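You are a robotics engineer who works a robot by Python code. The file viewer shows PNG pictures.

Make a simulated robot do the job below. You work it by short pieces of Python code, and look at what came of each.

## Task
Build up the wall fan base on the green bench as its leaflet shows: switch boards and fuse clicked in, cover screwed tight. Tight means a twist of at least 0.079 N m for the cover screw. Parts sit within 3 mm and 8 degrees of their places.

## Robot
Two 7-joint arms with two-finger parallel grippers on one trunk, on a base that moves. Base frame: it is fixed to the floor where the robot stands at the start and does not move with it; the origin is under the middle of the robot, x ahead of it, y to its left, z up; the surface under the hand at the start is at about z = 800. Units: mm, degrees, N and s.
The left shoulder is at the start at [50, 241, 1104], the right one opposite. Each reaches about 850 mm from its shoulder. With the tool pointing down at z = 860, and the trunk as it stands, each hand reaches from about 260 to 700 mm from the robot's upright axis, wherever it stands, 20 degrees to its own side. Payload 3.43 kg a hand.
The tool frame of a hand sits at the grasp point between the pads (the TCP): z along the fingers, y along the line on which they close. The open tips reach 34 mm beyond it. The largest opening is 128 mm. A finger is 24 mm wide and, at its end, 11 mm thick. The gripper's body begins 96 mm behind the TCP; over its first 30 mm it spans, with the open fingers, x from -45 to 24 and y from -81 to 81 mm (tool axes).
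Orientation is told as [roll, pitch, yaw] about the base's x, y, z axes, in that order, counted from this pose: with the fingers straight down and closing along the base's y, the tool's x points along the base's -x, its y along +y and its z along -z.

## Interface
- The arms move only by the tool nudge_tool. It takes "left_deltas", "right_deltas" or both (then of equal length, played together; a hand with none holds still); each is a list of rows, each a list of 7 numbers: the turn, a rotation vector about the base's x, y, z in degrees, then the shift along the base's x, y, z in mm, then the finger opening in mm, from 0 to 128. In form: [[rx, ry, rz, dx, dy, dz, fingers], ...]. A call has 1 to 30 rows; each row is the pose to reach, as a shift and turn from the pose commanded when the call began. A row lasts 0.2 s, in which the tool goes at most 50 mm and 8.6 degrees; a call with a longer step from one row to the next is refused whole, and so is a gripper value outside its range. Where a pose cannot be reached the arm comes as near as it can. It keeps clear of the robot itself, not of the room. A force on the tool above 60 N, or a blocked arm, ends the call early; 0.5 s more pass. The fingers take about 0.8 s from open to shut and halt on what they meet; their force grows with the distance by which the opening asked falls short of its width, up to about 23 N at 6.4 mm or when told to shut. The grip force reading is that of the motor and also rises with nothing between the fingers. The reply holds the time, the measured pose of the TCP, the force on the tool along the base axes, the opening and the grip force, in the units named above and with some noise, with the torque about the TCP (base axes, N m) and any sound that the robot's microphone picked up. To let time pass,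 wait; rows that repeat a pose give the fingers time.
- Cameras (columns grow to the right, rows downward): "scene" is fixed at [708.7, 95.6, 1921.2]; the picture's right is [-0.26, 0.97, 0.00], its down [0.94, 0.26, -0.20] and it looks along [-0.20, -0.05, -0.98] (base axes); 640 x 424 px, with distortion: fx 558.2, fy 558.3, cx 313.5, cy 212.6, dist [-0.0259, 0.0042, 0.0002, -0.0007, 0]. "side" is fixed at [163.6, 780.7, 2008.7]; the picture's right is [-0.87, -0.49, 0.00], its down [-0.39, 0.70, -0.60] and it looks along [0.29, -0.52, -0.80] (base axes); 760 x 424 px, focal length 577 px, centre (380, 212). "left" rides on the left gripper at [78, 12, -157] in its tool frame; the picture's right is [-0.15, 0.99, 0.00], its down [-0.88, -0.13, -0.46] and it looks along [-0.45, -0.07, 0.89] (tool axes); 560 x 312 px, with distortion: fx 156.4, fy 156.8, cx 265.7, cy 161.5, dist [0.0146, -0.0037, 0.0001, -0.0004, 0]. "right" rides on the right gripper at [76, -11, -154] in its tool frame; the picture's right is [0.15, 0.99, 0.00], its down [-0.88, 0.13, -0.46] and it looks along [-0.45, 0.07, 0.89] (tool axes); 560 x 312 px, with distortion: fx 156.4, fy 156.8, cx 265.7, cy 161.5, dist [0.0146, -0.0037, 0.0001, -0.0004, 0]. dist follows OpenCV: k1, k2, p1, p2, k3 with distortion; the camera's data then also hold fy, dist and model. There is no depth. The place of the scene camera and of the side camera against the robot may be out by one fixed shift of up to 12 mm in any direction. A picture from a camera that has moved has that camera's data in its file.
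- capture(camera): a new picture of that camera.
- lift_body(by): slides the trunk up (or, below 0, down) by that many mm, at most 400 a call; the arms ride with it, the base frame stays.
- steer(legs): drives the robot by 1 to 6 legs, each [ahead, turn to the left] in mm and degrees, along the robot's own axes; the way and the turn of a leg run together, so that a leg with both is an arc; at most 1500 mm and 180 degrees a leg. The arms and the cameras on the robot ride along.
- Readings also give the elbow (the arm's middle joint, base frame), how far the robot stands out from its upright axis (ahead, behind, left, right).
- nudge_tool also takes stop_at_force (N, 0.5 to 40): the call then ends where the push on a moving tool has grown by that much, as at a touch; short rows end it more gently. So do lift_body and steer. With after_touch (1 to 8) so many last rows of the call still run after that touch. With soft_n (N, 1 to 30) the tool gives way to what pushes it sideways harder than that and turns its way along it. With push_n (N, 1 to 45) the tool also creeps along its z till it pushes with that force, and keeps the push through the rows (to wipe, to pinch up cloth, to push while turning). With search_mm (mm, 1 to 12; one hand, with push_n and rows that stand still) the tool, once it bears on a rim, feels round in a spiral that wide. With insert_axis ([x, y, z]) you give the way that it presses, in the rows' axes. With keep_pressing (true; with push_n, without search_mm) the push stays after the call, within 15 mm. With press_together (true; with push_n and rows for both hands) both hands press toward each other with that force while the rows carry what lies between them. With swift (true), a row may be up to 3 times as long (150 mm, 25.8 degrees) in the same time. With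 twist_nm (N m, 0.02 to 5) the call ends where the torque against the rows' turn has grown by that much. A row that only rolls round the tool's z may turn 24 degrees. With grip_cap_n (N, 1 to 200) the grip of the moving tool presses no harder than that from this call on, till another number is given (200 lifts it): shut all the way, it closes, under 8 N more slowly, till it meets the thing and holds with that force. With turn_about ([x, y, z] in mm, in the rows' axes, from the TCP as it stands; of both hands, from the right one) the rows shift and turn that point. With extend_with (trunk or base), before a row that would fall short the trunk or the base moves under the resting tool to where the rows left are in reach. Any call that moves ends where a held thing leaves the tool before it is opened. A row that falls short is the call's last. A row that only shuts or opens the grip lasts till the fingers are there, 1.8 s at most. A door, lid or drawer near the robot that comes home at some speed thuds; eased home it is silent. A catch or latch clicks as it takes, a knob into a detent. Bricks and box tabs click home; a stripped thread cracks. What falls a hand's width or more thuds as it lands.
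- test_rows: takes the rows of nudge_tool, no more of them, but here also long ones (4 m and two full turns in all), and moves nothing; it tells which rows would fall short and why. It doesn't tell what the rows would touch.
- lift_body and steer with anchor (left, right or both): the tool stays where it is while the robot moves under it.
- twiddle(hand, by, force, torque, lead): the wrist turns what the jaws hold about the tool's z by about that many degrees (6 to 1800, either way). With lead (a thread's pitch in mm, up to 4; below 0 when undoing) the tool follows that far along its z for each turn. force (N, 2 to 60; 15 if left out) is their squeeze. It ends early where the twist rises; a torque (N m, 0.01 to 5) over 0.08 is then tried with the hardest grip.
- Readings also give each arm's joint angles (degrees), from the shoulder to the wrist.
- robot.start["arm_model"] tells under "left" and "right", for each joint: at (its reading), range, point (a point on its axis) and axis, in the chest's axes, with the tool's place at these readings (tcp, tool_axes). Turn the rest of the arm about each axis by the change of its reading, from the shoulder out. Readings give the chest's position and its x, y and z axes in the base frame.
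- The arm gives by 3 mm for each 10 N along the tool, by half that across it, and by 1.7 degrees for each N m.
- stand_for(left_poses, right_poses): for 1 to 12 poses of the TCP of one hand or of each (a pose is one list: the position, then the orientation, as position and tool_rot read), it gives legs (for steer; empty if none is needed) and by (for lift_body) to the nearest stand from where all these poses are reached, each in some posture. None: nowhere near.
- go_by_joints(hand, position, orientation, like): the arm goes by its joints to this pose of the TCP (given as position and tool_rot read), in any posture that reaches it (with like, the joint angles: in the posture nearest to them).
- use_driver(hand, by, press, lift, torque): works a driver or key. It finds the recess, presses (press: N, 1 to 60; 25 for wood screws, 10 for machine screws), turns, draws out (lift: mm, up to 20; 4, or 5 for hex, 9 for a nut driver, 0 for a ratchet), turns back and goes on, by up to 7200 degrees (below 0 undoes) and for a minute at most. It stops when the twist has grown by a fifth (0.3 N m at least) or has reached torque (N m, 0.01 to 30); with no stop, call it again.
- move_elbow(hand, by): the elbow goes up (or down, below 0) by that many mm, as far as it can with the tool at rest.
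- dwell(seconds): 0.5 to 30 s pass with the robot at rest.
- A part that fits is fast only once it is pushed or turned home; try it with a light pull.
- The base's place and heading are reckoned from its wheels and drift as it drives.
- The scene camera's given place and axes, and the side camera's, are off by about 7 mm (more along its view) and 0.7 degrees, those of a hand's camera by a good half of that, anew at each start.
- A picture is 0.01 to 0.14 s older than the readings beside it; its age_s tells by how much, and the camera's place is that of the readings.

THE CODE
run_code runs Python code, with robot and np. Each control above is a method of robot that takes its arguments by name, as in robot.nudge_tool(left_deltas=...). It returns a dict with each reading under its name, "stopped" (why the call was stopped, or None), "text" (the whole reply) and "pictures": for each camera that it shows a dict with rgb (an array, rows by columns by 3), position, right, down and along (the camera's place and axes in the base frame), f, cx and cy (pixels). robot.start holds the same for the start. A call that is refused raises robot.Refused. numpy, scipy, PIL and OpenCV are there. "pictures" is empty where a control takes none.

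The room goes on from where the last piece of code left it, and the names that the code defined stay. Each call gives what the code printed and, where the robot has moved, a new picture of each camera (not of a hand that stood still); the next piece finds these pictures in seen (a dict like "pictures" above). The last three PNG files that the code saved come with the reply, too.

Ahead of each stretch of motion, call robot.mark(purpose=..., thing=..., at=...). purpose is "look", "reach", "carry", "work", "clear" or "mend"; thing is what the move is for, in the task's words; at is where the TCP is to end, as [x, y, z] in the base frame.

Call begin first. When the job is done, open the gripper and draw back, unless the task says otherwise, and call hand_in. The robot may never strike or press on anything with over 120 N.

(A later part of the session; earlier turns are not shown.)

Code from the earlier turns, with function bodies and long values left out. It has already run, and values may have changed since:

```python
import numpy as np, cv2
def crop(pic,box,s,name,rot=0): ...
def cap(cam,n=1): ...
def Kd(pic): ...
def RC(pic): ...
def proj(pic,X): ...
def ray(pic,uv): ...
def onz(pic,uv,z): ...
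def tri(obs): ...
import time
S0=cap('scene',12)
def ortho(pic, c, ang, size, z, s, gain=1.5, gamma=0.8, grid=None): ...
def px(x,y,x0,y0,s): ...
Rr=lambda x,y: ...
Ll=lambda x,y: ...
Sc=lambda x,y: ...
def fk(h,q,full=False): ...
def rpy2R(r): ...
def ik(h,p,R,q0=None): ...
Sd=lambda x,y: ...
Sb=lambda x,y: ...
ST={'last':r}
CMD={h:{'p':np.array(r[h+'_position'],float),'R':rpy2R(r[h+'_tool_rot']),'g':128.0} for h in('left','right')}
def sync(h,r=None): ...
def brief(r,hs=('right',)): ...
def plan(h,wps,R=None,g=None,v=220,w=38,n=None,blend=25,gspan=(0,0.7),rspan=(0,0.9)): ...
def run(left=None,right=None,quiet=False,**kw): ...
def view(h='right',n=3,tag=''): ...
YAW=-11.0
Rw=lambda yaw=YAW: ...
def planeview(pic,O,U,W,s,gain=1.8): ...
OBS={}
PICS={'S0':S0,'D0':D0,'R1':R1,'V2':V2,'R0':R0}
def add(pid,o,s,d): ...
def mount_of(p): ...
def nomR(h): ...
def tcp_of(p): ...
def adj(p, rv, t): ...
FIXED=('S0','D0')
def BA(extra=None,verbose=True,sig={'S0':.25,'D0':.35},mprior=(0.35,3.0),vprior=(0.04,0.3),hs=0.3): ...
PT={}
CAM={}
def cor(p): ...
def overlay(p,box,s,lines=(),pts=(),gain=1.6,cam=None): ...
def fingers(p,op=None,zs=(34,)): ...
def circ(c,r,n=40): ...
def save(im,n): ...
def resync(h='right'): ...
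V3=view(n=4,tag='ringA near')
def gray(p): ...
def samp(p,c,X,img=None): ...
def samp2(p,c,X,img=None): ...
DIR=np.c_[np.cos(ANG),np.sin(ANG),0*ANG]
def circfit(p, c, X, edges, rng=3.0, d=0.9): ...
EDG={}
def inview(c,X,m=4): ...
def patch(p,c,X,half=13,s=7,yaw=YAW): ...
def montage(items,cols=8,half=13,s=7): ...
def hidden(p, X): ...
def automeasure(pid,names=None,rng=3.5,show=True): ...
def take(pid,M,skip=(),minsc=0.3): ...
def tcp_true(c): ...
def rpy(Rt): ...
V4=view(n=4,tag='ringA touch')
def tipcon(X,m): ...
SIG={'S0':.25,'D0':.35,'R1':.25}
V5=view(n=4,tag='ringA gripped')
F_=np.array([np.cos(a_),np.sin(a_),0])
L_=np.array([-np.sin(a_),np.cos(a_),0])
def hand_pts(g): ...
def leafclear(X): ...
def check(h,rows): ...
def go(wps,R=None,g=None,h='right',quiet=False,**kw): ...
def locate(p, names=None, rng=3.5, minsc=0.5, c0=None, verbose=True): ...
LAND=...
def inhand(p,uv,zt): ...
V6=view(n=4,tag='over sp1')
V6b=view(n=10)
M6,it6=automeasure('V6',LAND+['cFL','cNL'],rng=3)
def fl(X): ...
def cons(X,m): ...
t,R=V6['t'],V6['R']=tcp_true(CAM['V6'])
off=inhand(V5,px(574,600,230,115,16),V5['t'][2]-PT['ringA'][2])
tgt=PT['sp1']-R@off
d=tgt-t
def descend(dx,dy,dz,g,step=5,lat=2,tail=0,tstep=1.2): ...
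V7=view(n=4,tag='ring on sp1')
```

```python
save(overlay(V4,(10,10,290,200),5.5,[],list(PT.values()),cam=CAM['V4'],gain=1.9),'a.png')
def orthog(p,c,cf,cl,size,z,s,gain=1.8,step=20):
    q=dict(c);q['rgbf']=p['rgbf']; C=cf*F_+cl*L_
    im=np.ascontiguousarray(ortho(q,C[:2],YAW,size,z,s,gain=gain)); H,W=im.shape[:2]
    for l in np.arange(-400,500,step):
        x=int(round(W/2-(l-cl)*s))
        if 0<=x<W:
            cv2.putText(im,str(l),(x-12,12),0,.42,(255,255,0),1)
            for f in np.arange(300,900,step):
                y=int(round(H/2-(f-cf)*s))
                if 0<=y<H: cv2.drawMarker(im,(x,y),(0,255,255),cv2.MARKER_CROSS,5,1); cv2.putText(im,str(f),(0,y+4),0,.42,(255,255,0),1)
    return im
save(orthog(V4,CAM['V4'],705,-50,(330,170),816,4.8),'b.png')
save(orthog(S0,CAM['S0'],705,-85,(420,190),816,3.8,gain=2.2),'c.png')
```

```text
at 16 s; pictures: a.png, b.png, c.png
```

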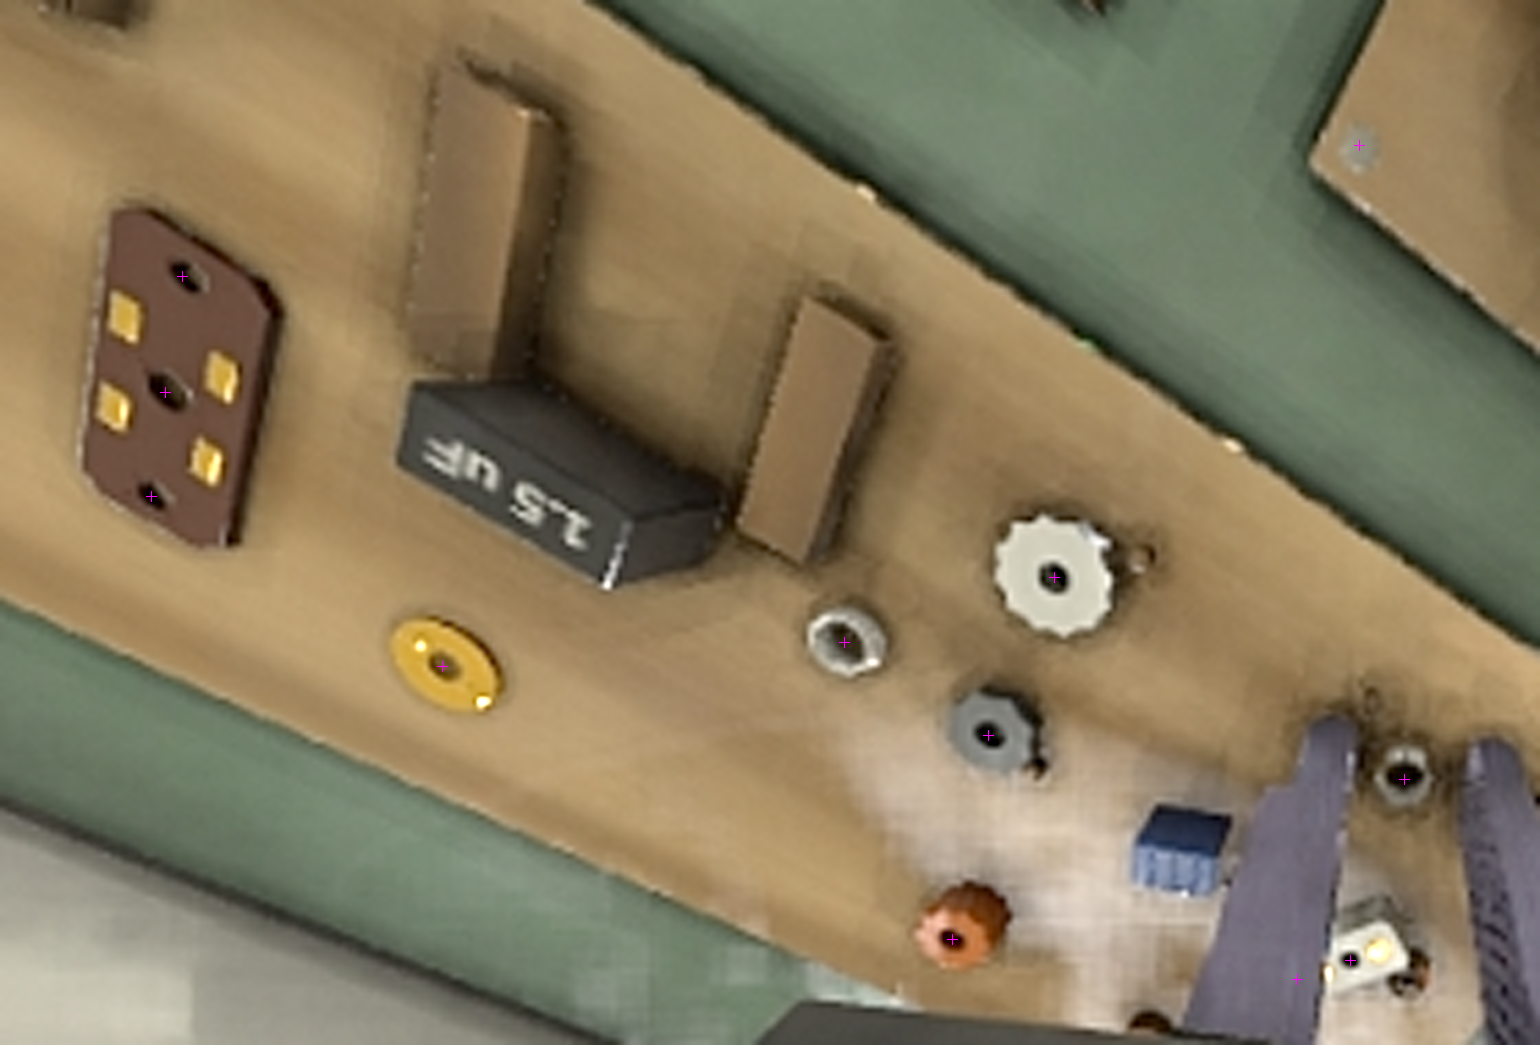

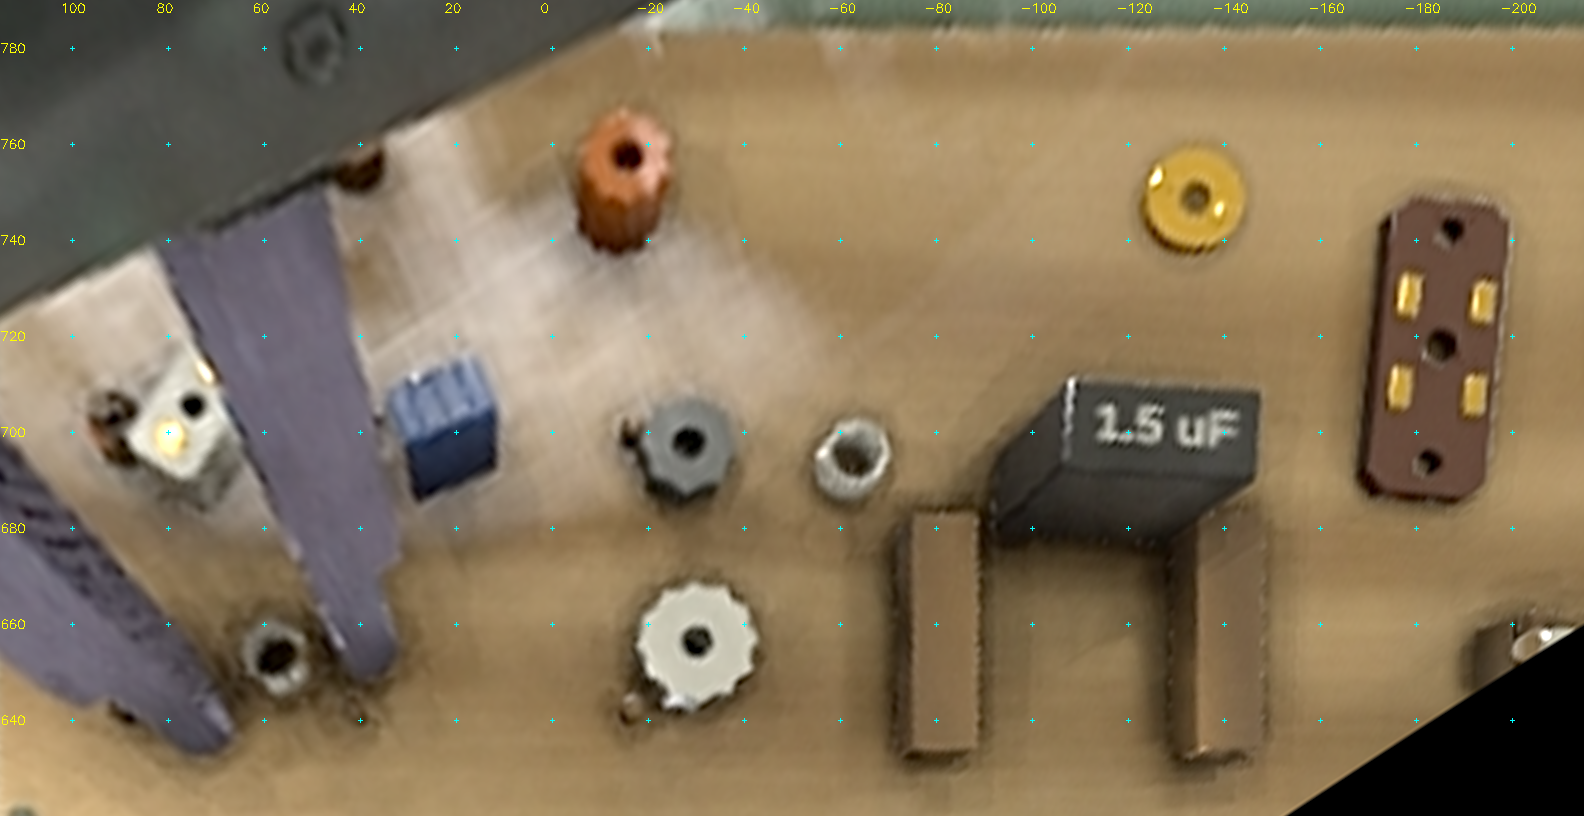

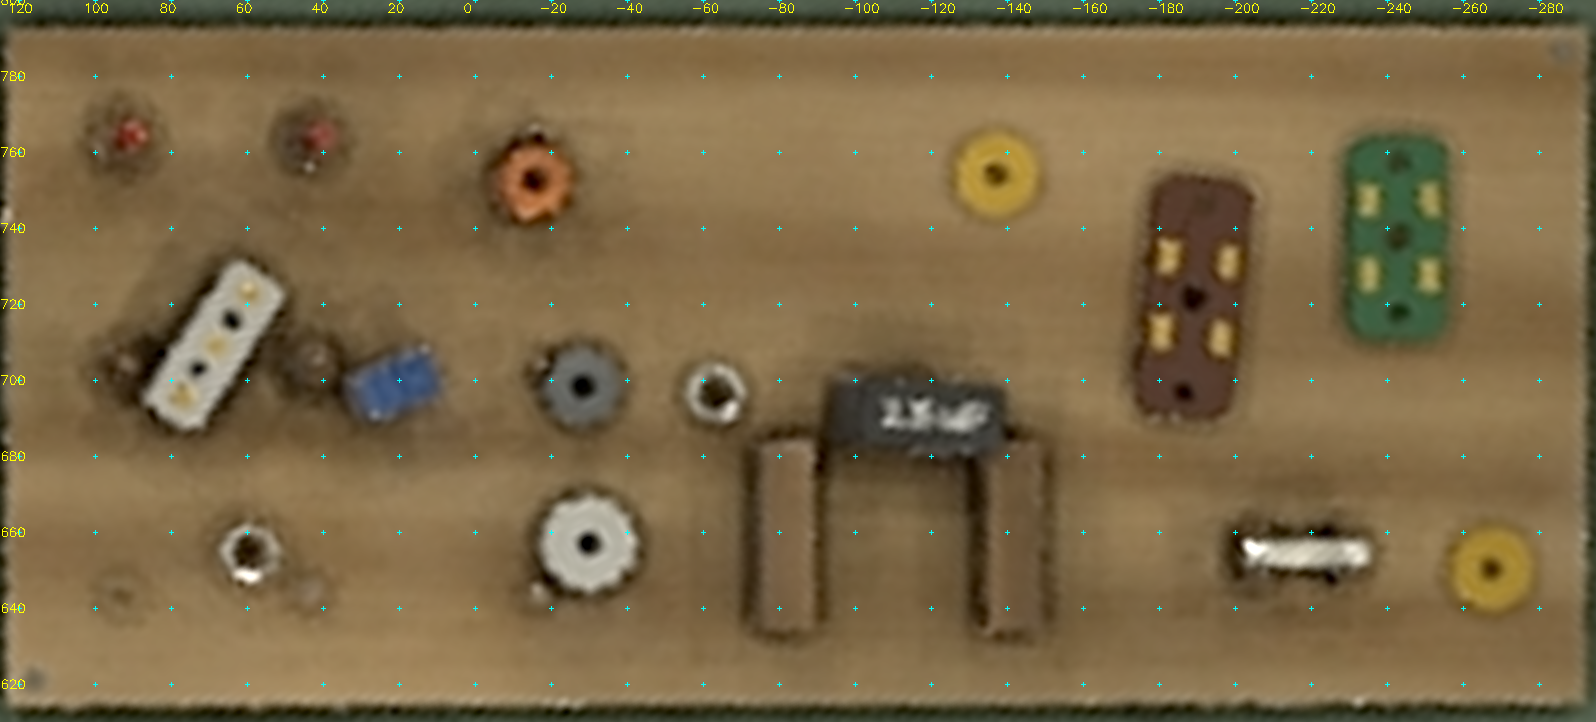

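```python
def rect(cf,cl,df,dl,ang=0):
    a=np.radians(ang); u=np.array([np.cos(a),np.sin(a)]); w=np.array([-np.sin(a),np.cos(a)])
    c=[np.array([cf,cl])+u*i*df/2+w*j*dl/2 for i,j in[(-1,-1),(1,-1),(1,1),(-1,1),(-1,-1)]]
    return np.vstack([np.linspace(c[i],c[i+1],30) for i in range(4)])
def disc(cf,cl,r_): return np.array([cf,cl])+DIR[:,:2]*r_
OB=dict(rail1=rect(659,-82.5,52,15),rail2=rect(659,-141.5,52,15),cap=rect(689,-115,17,39,-5),peg1=disc(643,93,2.3),peg2=disc(643,42,2.3),peg3=disc(643,-17,2.3),peg4=disc(703,-17,2.3),peg5=disc(765,-15,2.3),
 tube1=disc(703,92,5.5),tube2=disc(703,42,5.5),tube3=disc(763,92,5.5),tube4=disc(763,42,5.5),gray=disc(697.6,-28.4,10.5),white=disc(656.7,-30.5,13),orange=disc(751.8,-14.7,10),blue=rect(699,21,14,23,20),term=rect(708.7,68.9,46,15,-33),ringB=disc(696,-63.8,7),
 fuse=rect(654,-219,14,36),brass1=disc(754.3,-139,11.3),brass2=disc(650,-270,11.3),brown=rect(721.5,-190.2,64,27,-4.7),green=rect(737.7,-245.1,54,26))
def clear(cf,cl,rel,w,op,skip,dx=0):
    a=np.radians(rel); u=np.array([np.cos(a),np.sin(a)]); v=np.array([-np.sin(a),np.cos(a)]); best=(99,'')
    for k,Pn in OB.items():
        if k in skip: continue
        x=np.abs((Pn-[cf,cl])@u-dx)-12; y=np.abs((Pn-[cf,cl])@v); y=np.maximum(w/2-y,y-(op/2+12))
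        d=np.where((x<0)&(y<0),np.maximum(x,y),np.hypot(np.maximum(x,0),np.maximum(y,0))).min()
        if d<best[0]: best=(round(d,1),k)
    return best
for nm,w,op,skip in[('ringB',12,22,[]),('white',24,34,['ringB']),('orange',18,28,['ringB','white']),('gray',19,29,['ringB','white','orange']),('brass1',22,32,['ringB','white','orange','gray']),('brass2',22,32,[])]:
    c=fl(PT[nm]); print(nm,[(a,)+tuple(map(str,clear(c[0],c[1],a,w,op,skip+[nm]))) for a in range(-110,51,10)])
```

```text
ringB [(-110, '2.3', 'rail1'), (-100, '1.0', 'rail1'), (-90, '-0.8', 'rail1'), (-80, '-3.8', 'rail1'), (-70, '-5.8', 'rail1'), (-60, '-7.8', 'rail1'), (-50, '-7.3', 'rail1'), (-40, '-7.3', 'rail1'), (-30, '-7.8', 'rail1'), (-20, '-6.2', 'rail1'), (-10, '-4.1', 'rail1'), (0, '-1.0', 'rail1'), (10, '0.8', 'rail1'), (20, '-0.2', 'gray'), (30, '0.1', 'gray'), (40, '1.9', 'gray'), (50, '5.6', 'gray')]
white [(-110, '-6.1', 'peg3'), (-100, '-3.4', 'peg3'), (-90, '-0.8', 'peg3'), (-80, '1.1', 'gray'), (-70, '-0.3', 'gray'), (-60, '-0.3', 'gray'), (-50, '2.7', 'gray'), (-40, '7.5', 'gray'), (-30, '7.5', 'peg3'), (-20, '4.5', 'peg3'), (-10, '1.7', 'peg3'), (0, '-0.6', 'peg3'), (10, '-3.1', 'peg3'), (20, '-5.9', 'peg3'), (30, '-8.2', 'peg3'), (40, '-8.4', 'peg3'), (50, '-8.4', 'peg3')]
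orange [(-110, '-5.8', 'peg5'), (-100, '-6.3', 'peg5'), (-90, '-6.5', 'peg5'), (-80, '-6.2', 'peg5'), (-70, '-5.5', 'peg5'), (-60, '-4.5', 'peg5'), (-50, '-3.2', 'peg5'), (-40, '-1.5', 'peg5'), (-30, '0.4', 'peg5'), (-20, '2.5', 'peg5'), (-10, '4.8', 'peg5'), (0, '6.5', 'peg5'), (10, '4.2', 'peg5'), (20, '1.9', 'peg5'), (30, '-0.1', 'peg5'), (40, '-2.0', 'peg5'), (50, '-3.6', 'peg5')]
gray [(-110, '6.0', 'peg4'), (-100, '3.8', 'peg4'), (-90, '1.8', 'peg4'), (-80, '-0.1', 'peg4'), (-70, '-1.8', 'peg4'), (-60, '-3.2', 'peg4'), (-50, '-4.3', 'peg4'), (-40, '-5.1', 'peg4'), (-30, '-5.4', 'peg4'), (-20, '-5.4', 'peg4'), (-10, '-5.0', 'peg4'), (0, '-4.2', 'peg4'), (10, '-3.1', 'peg4'), (20, '-1.7', 'peg4'), (30, '0.0', 'peg4'), (40, '1.9', 'peg4'), (50, '4.0', 'peg4')]
brass1 [(-110, '25.8', 'brown'), (-100, '27.9', 'brown'), (-90, '25.9', 'brown'), (-80, '21.5', 'brown'), (-70, '17.6', 'brown'), (-60, '14.4', 'brown'), (-50, '12.0', 'brown'), (-40, '10.4', 'brown'), (-30, '9.7', 'brown'), (-20, '10.0', 'brown'), (-10, '11.7', 'brown'), (0, '11.3', 'brown'), (10, '10.1', 'brown'), (20, '9.7', 'brown'), (30, '10.6', 'brown'), (40, '14.1', 'brown'), (50, '18.7', 'brown')]
brass2 [(-110, '18.1', 'fuse'), (-100, '20.2', 'fuse'), (-90, '21.1', 'fuse'), (-80, '18.7', 'fuse'), (-70, '15.4', 'fuse'), (-60, '11.2', 'fuse'), (-50, '6.5', 'fuse'), (-40, '4.0', 'fuse'), (-30, '2.9', 'fuse'), (-20, '2.7', 'fuse'), (-10, '4.1', 'fuse'), (0, '5.1', 'fuse'), (10, '3.5', 'fuse'), (20, '2.7', 'fuse'), (30, '2.9', 'fuse'), (40, '6.9', 'fuse'), (50, '11.4', 'fuse')]
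at 16 s; pictures: none, as the robot has not moved
```

```python
def setcmd(p,h='right'):
    CMD[h]['p']=p['t'].copy()
def release(g,up=1.0):
    return run(right=[[0,0,0,0,0,up,(ST['last']['right_opening']+g)/2],[0,0,0,0,0,up,g],[0,0,0,0,0,up,g]],quiet=True)
def look(tag='',n=4,**kw):
    p=view(n=n,tag=tag); locate(p,**kw); setcmd(p); return p
setcmd(V7)
robot.mark(purpose='clear',thing='first steel ring',at=[516,124,905])
release(22)
t=CMD['right']['p'].copy(); B=PT['ringB']
robot.mark(purpose='reach',thing='second steel ring',at=[B[0],B[1],864])
r=go([[t[0],t[1],908],[B[0],B[1],908],[B[0],B[1],864]],Rw(YAW+47),22,blend=22,rspan=(.15,.8),v=260)
V8=look('ringB hover')
save(overlay(V8,(200,100,330,190),11,fingers(V8),[PT['ringB']],cam=V8['cam']),'a.png')
D=cap('side',4);S=cap('scene',4); crop(D,(360,225,425,290),12,'b.png')
```

```text
rows 15 leaflet clearance 47.3
t=19.8 stopped=None
 right p=[670.5, -196.8, 862.6] rot=[0.0, 0.1, 36.1] F=[0.3, -0.4, 0.5] T=[0.02, 0.01, -0.03] open=22.4 grip=0.1 q=[91, 52, -92, 96, -90, 88, -164]
 | right joints allow a turn about the tool's z of: [330.0, 0.0]
loc [ 670.45 -194.74  862.42] [ 0.05  0.12 36.01] n 12 med 0.16 bad ['green', 'brown', 'greenN', 'brownN'] | read [ 670.2 -194.8  861.8] cmd [ 671.1 -195.4  864. ]
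at 20 s; pictures: scene, right, side, a.png, b.png
```

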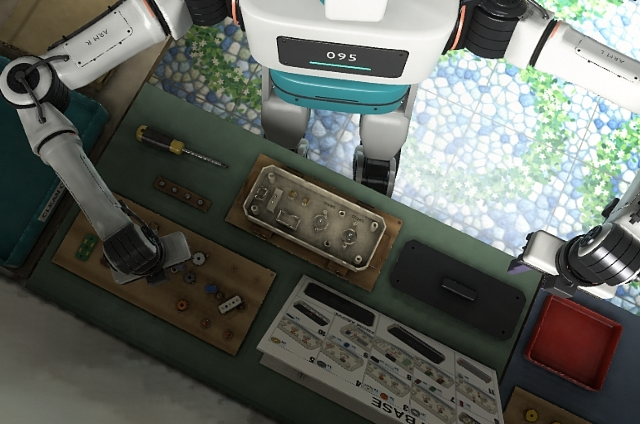

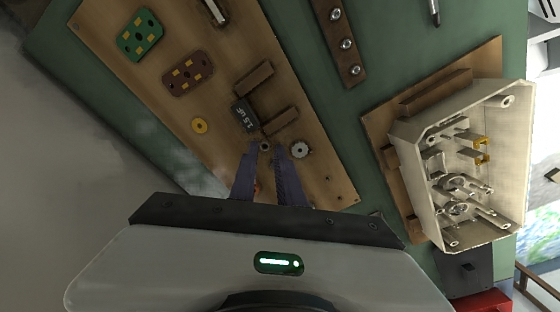

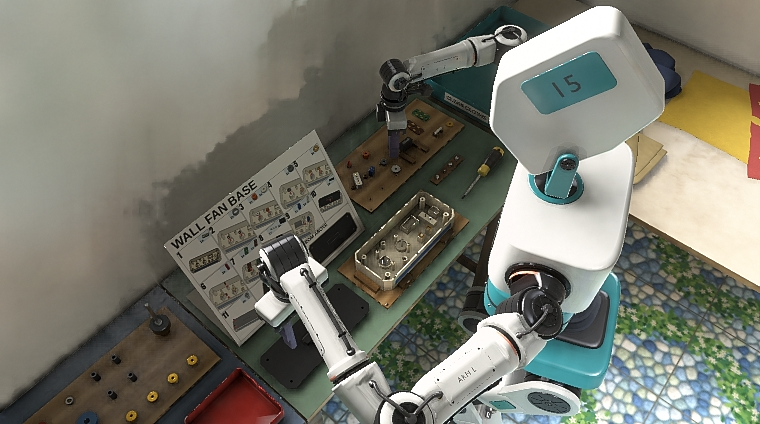

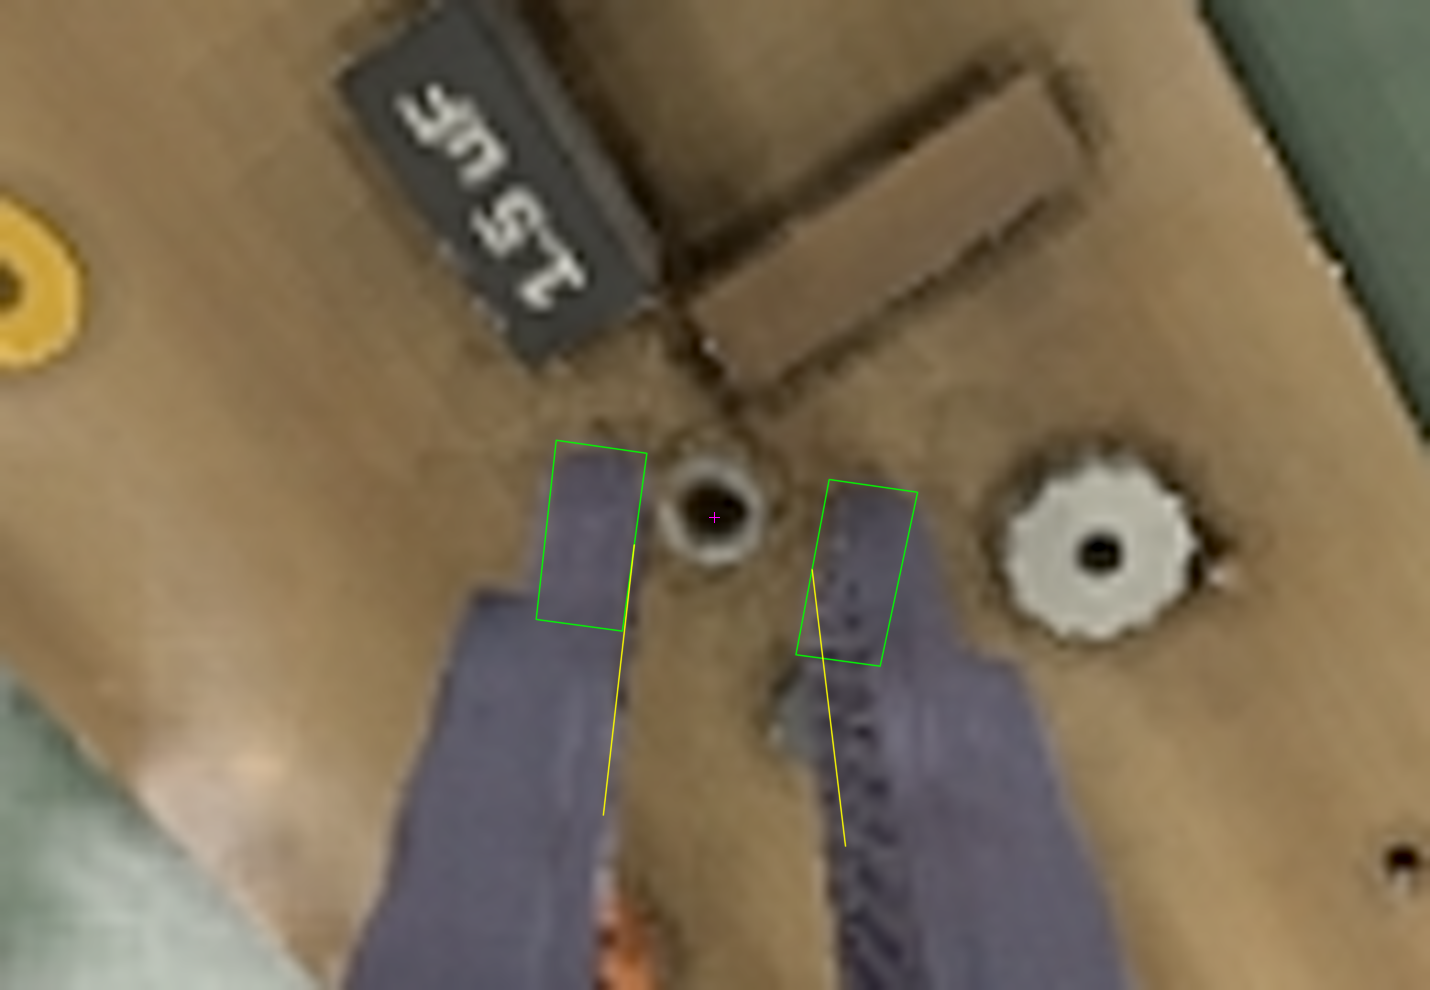

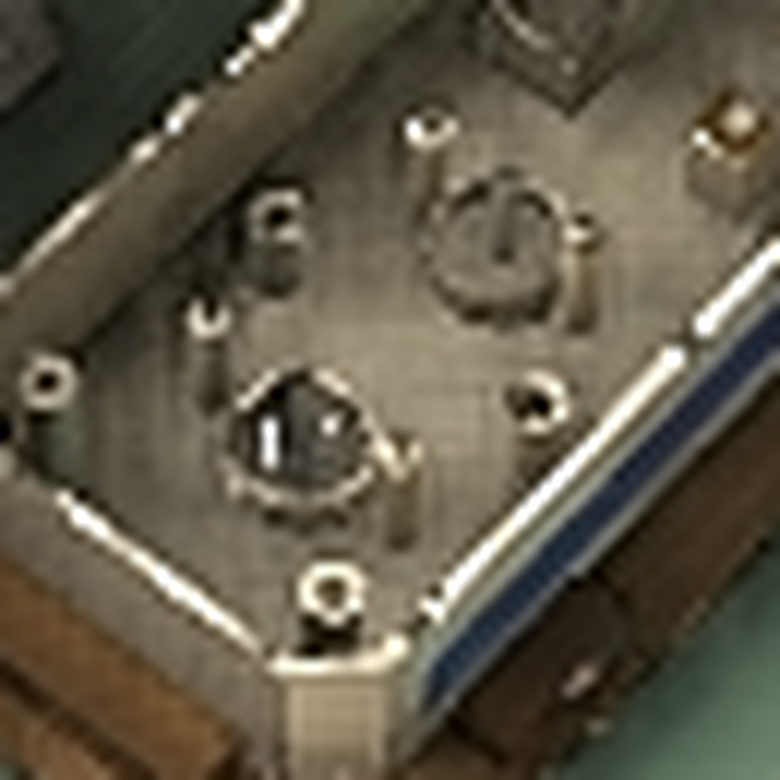

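```python
def addview(pid,p,names=None,rng=2.5,skip=(),minsc=.5,show=None):
    PICS[pid]=p; CAM[pid]=p['cam']; M,it=automeasure(pid,names or LAND,rng=rng); take(pid,M,skip,minsc)
    if show: save(montage(it),show)
def refit():
    t0=time.time(); BA(extra=cons,vprior=(0.06,0.7),hs=.22,sig=SIG,mprior=(.35,6),verbose=False)
    for k,p in PICS.items():
        if k in CAM and k not in FIXED: p['cam']=CAM[k]; p['t'],p['R']=tcp_true(CAM[k])
    print('sec',round(time.time()-t0))
for k in('s1','s2','s3','s4'): EDG[k]=[(5.2,-1)]
addview('V7',V7);addview('V8',V8,LAND+['ringB','trayFR','jigFR','s1','s2','s3'],show='a.png')
for k in('capNL','capFR'): OBS[k].pop('V6',None)
refit()
print(V8['t'],PT['ringB'],PT['trayNL'],fl(PT['sp2']),fl(PT['sp1']))
save(overlay(V8,(290,0,380,100),11,[],[PT[k] for k in('s1','s2','s3')],cam=V8['cam']),'b.png')
```

```text
mount [ -0.     0.37  -0.04  -1.38  -1.87 -11.46] sd [0.06 0.07 0.11 0.38 0.48 0.81]
D0 [ 0.12  0.01 -0.3  -0.8  -6.17  2.49] rms 0.26 [('led2', [-0.4, 0.9])]
R1 [ 0.01 -0.05  0.01 -0.13 -0.01  0.5 ] rms 0.23 []
S0 [ -0.91   0.25  -0.13   2.07 -13.23  -5.68] rms 0.22 []
V2 [0.01 0.05 0.02 0.51 0.06 0.6 ] rms 0.25 [('capFR', [0.3, -0.7])]
V3 [-0.03  0.01 -0.06  0.18 -0.11 -0.16] rms 0.2 [('cup2', [-0.2, 1.3])]
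V4 [ 0.    0.   -0.02 -0.63 -0.36  0.23] rms 0.14 []
V5 [ 0.01 -0.    0.04  0.18 -0.86 -0.62] rms 0.12 []
V6 [-0.04  0.06 -0.04  0.24  0.71 -0.19] rms 0.27 [('sp2', [-0.2, -1.0]), ('padFR', [0.8, 0.0])]
V7 [ 0.02 -0.02  0.09  0.05  0.13 -0.61] rms 0.09 []
V8 [ 0.02 -0.04 -0.04 -0.09  0.52 -0.41] rms 0.15 []
sec 10
[ 670.4872465  -194.82979956  862.3964245 ] [ 670.97663561 -195.87741152  813.48786755] [630.65875806  -5.8082574  807.55394174] [483.57051258 155.66808145 845.45631427] [483.21954918 219.32751416 845.55848796]
at 20 s; pictures: a.png, b.png
```

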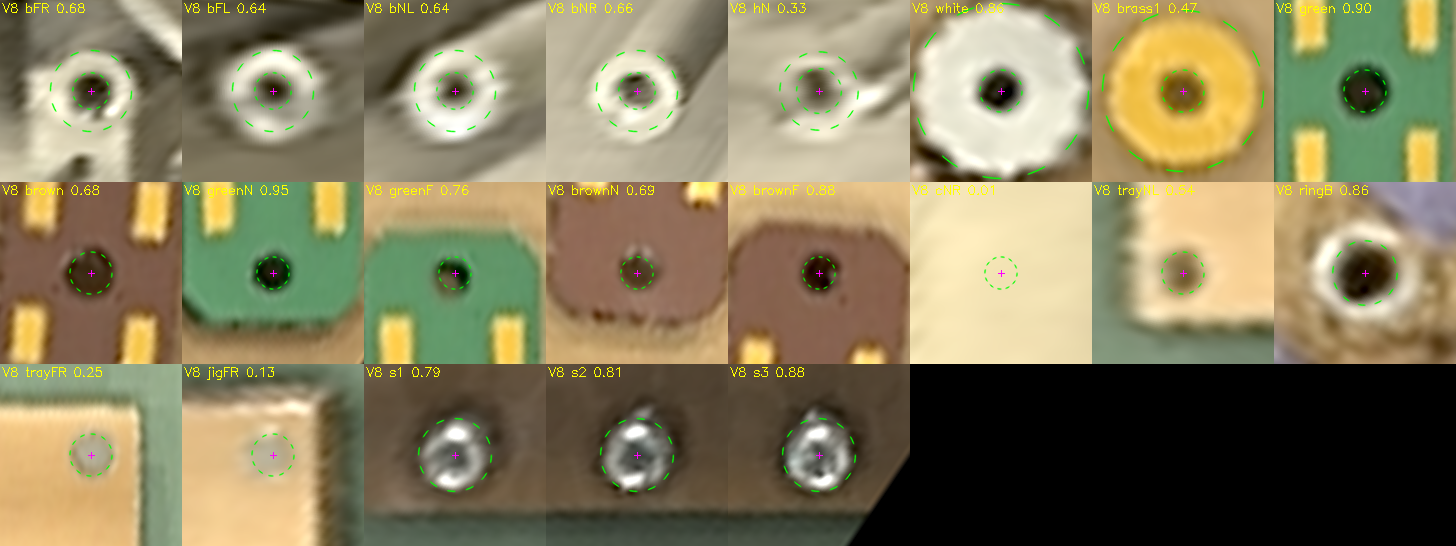

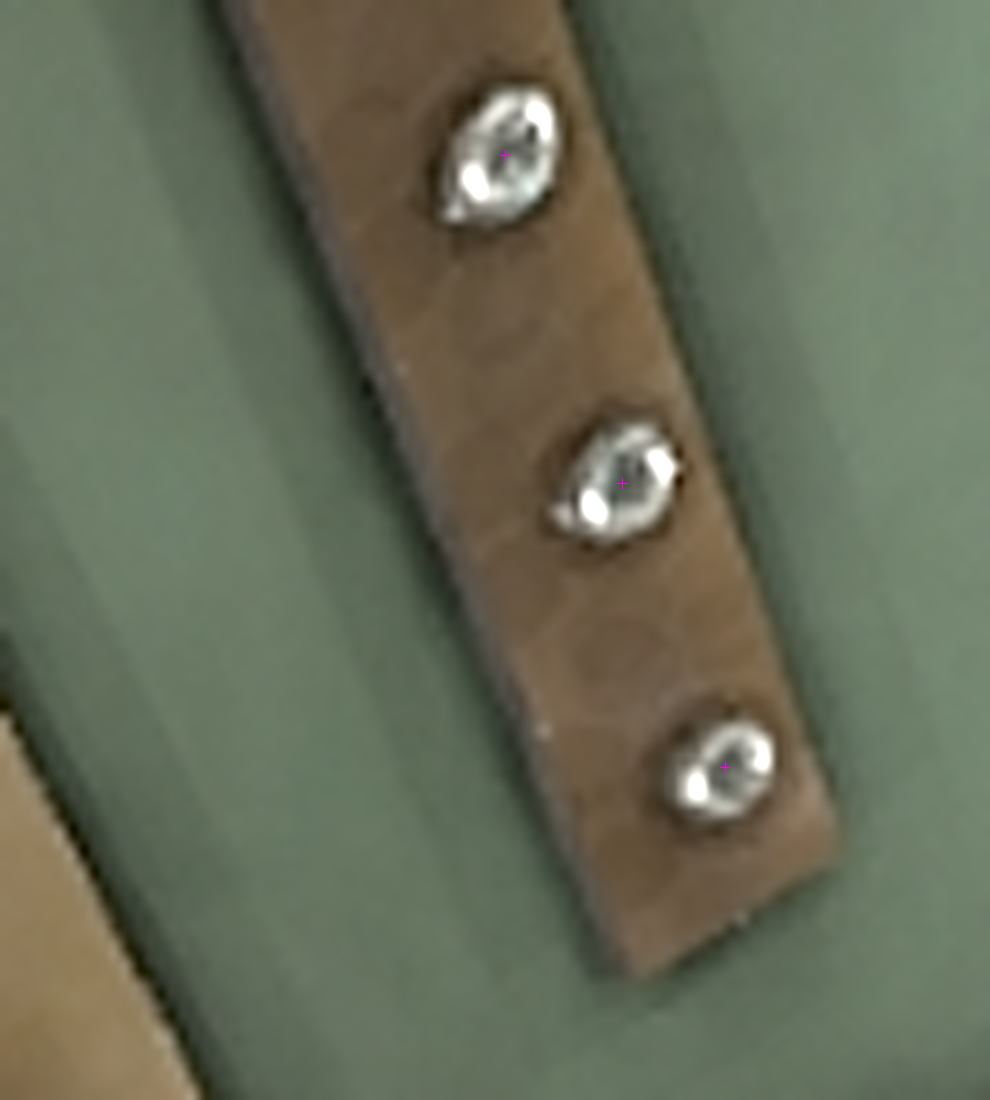

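```python
TRAY=807.8
LAND=[k for k in LAND if k not in('cFR','cNR')]+['cFR','cNR']
def pick(X,ztcp,g,tag,dx=0,cap=None,tail=3):
    c=CMD['right']; d=np.array(X)+c['R']@[-dx,0,0]-c['p']
    r=run(right=descend(d[0],d[1],ztcp-c['p'][2],g,tail=tail,tstep=1.5),stop_at_force=4,quiet=True)
    if r['stopped']: brief(r); return None
    kw={'grip_cap_n':cap} if cap else {}
    r=run(right=[[0,0,0,0,0,0,0]]*2,**kw)
    p=look(tag); o=p['R'].T@(np.array(X)-p['t']); print('part in tool',o.round(2)); p['off']=o
    return p
def carry(X,ztcp,R,zt=908,**kw):
    t=CMD['right']['p']; return go([[t[0],t[1],zt],[X[0],X[1],zt],[X[0],X[1],ztcp]],R,**{**dict(blend=22,rspan=(.15,.8),v=260),**kw})
setcmd(V8)
robot.mark(purpose='reach',thing='second steel ring',at=[*PT['ringB'][:2],843])
G=pick(PT['ringB'],TRAY+35.2,22,'ringB grip')
if G is not None and 9<G['open']<15:
    off=G['off']*[1,0,1]; X=PT['sp2']-Rw()@off
    robot.mark(purpose='carry',thing='second steel ring',at=[X[0],X[1],857])
    carry(X,890,Rw())
    H=look('ringB over sp2')
    save(np.hstack([overlay(G,(240,125,295,175),13,[],[G['t']+G['R']@off],cam=G['cam'],gain=2),overlay(H,(240,125,295,175),13,[],[H['t']+H['R']@off,PT['sp2']],cam=H['cam'],gain=1.3)]),'a.png')
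    print('to go',(PT['sp2']-H['t']-H['R']@off).round(2))
```

```text
t=22.3 stopped=None
 right p=[670.8, -196.4, 843.7] rot=[0.0, 0.1, 36.1] F=[0.0, 0.7, -0.6] T=[0.0, 0.01, -0.04] open=12.9 grip=23.1 q=[89, 52, -93, 95, -91, 86, -164]
 | left_mean force: [0.2, 0.13, 0.25] | right_mean force: [0.21, 0.13, -0.23] | right joints allow a turn about the tool's z of: [330.0, 0.0]
loc [ 670.79 -196.13  843.56] [ 0.06  0.07 36.02] n 11 med 0.06 bad ['greenF'] | read [ 671.1 -196.7  843.6] cmd [ 671.  -195.9  843. ]
part in tool [-0.34  0.07 30.07]
rows 15 leaflet clearance 69.1
t=25.6 stopped=None
 right p=[506.2, 60.6, 889.1] rot=[0.2, 0.3, -10.8] F=[-0.3, -0.1, 0.5] T=[-0.01, 0.01, 0.01] open=12.9 grip=23.0 q=[95, 16, -91, 108, -86, 88, -68]
 | right joints allow a turn about the tool's z of: [240.0, -100.0]
loc [505.13  59.7  889.  ] [  0.2    0.2  -10.91] n 11 med 0.05 bad [] | read [504.5  60.8 888.6] cmd [504.1  60.6 890. ]
to go [ -0.98   0.78 -13.47]
at 26 s; pictures: scene, right, side, a.png
```

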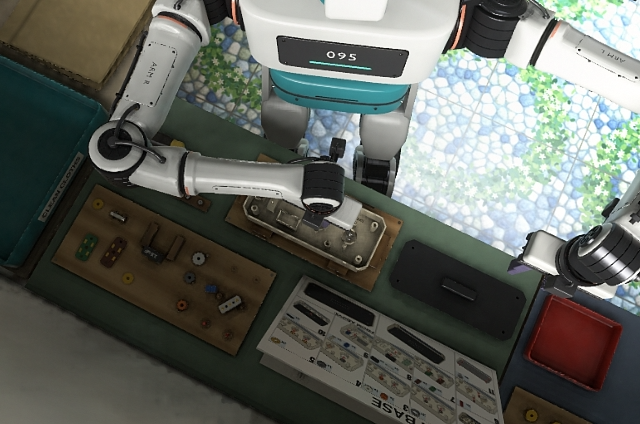

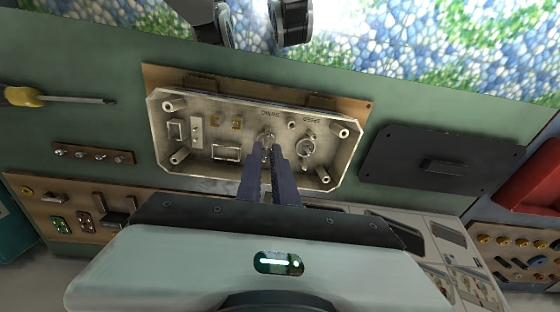

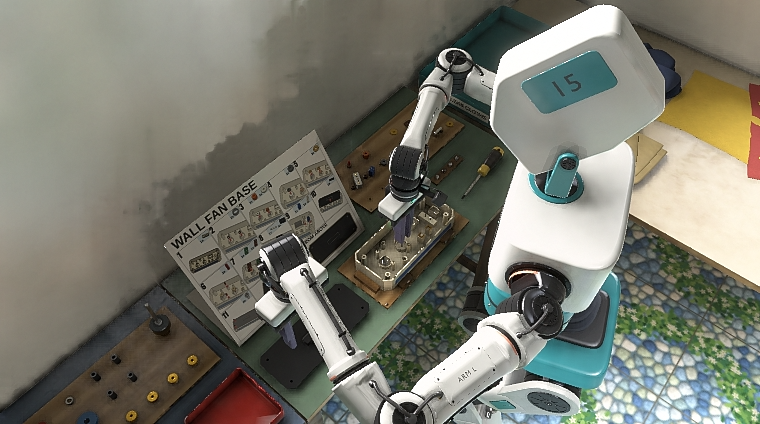

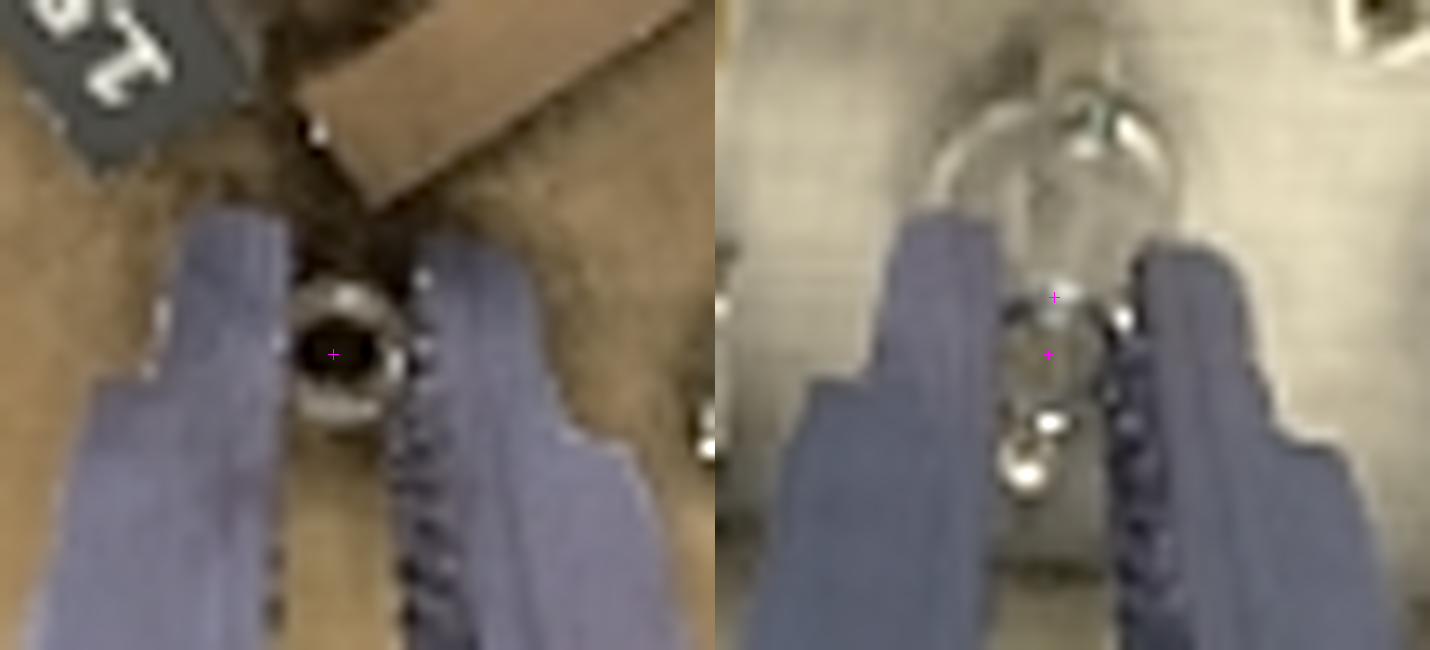

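```python
Y0=0.5
def put(H,X,off,ztcp,f=3,tail=0,step=5):
    d=np.array(X)-H['t']-H['R']@off; print('corr',d[:2].round(2))
    return run(right=descend(d[0],d[1],ztcp-H['t'][2],0,lat=1,tail=tail,step=step),stop_at_force=f)
off=G['off']*[1,0,1]+[0,Y0,0]
r=put(H,PT['sp2'],off,857.5)
V=look('ringB down')
save(overlay(V,(215,110,325,190),13,[],[PT['sp2']],gain=1.3,cam=V['cam']),'a.png')
```

```text
corr [-1.08  0.29]
t=27.4 stopped=None
 right p=[504.2, 60.0, 857.0] rot=[0.2, 0.2, -10.8] F=[0.0, 0.0, 0.0] T=[0.02, 0.03, 0.03] open=12.9 grip=23.7 q=[92, 15, -94, 108, -90, 86, -68]
 | right joints allow a turn about the tool's z of: [240.0, -100.0]
loc [503.95  60.47 856.92] [  0.21   0.11 -10.86] n 13 med 0.06 bad [] | read [503.6  60.8 857.1] cmd [504.   60.  857.5]
at 27 s; pictures: scene, right, side, a.png
```

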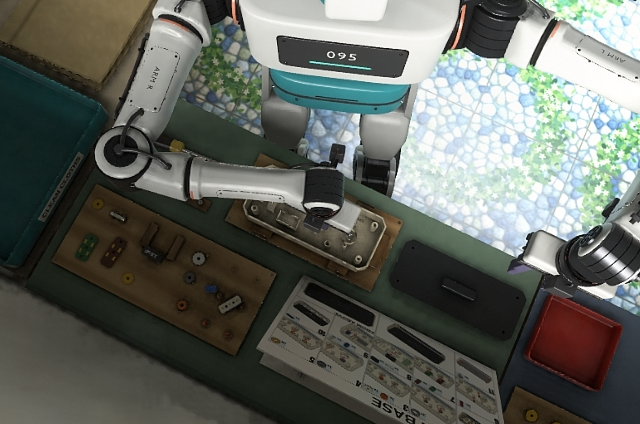

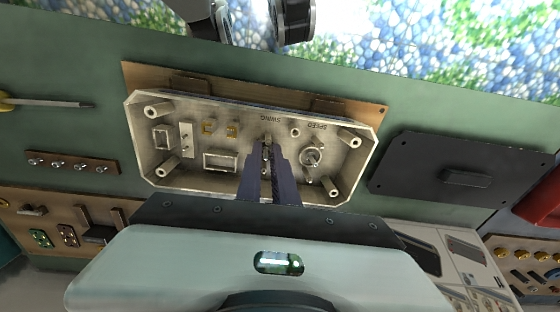

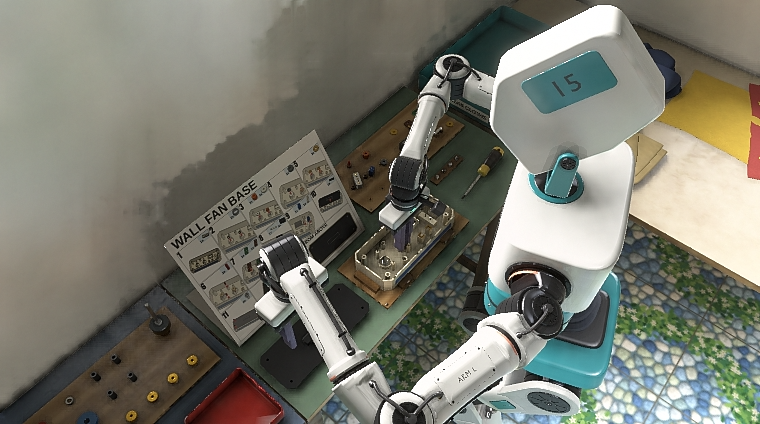

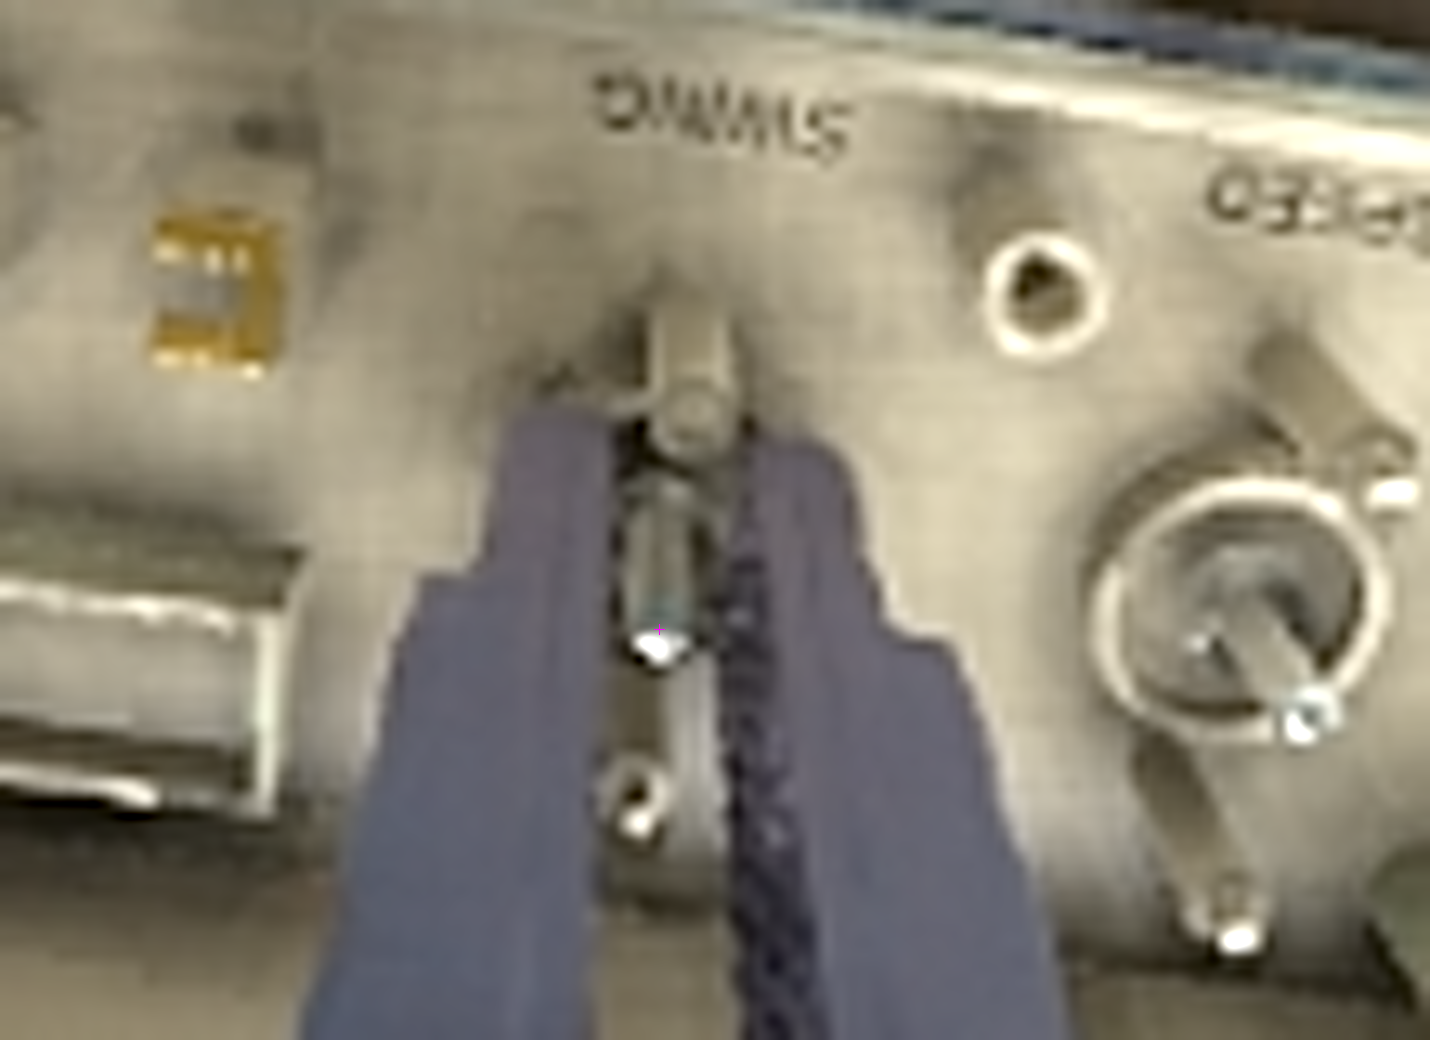

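```python
robot.mark(purpose='clear',thing='second steel ring',at=[504,60,905])
release(22)
X=PT['white']
robot.mark(purpose='reach',thing='white gear',at=[X[0],X[1],844])
carry(X,862,Rw(YAW-33),g=35)
V9=H=look('white hover')
addview('V9',V9,LAND+['s1','s2','s3','s4'])
save(overlay(H,(200,100,330,190),11,fingers(H),[X],cam=H['cam']),'a.png')
```

```text
rows 11 leaflet clearance 66.8
t=31.4 stopped=None
 right p=[637.9, -155.7, 863.5] rot=[0.0, 0.0, -44.0] F=[-0.6, 0.3, 0.2] T=[0.01, -0.03, 0.02] open=34.8 grip=0.0 q=[92, 50, -94, 103, -89, 88, -74]
 | right joints allow a turn about the tool's z of: [240.0, -90.0]
loc [ 638.14 -155.08  863.19] [  0.    -0.06 -43.93] n 4 med 0.1 bad [] | read [ 637.6 -154.5  863.8] cmd [ 638.6 -155.4  862. ]
at 31 s; pictures: scene, right, side, a.png
```

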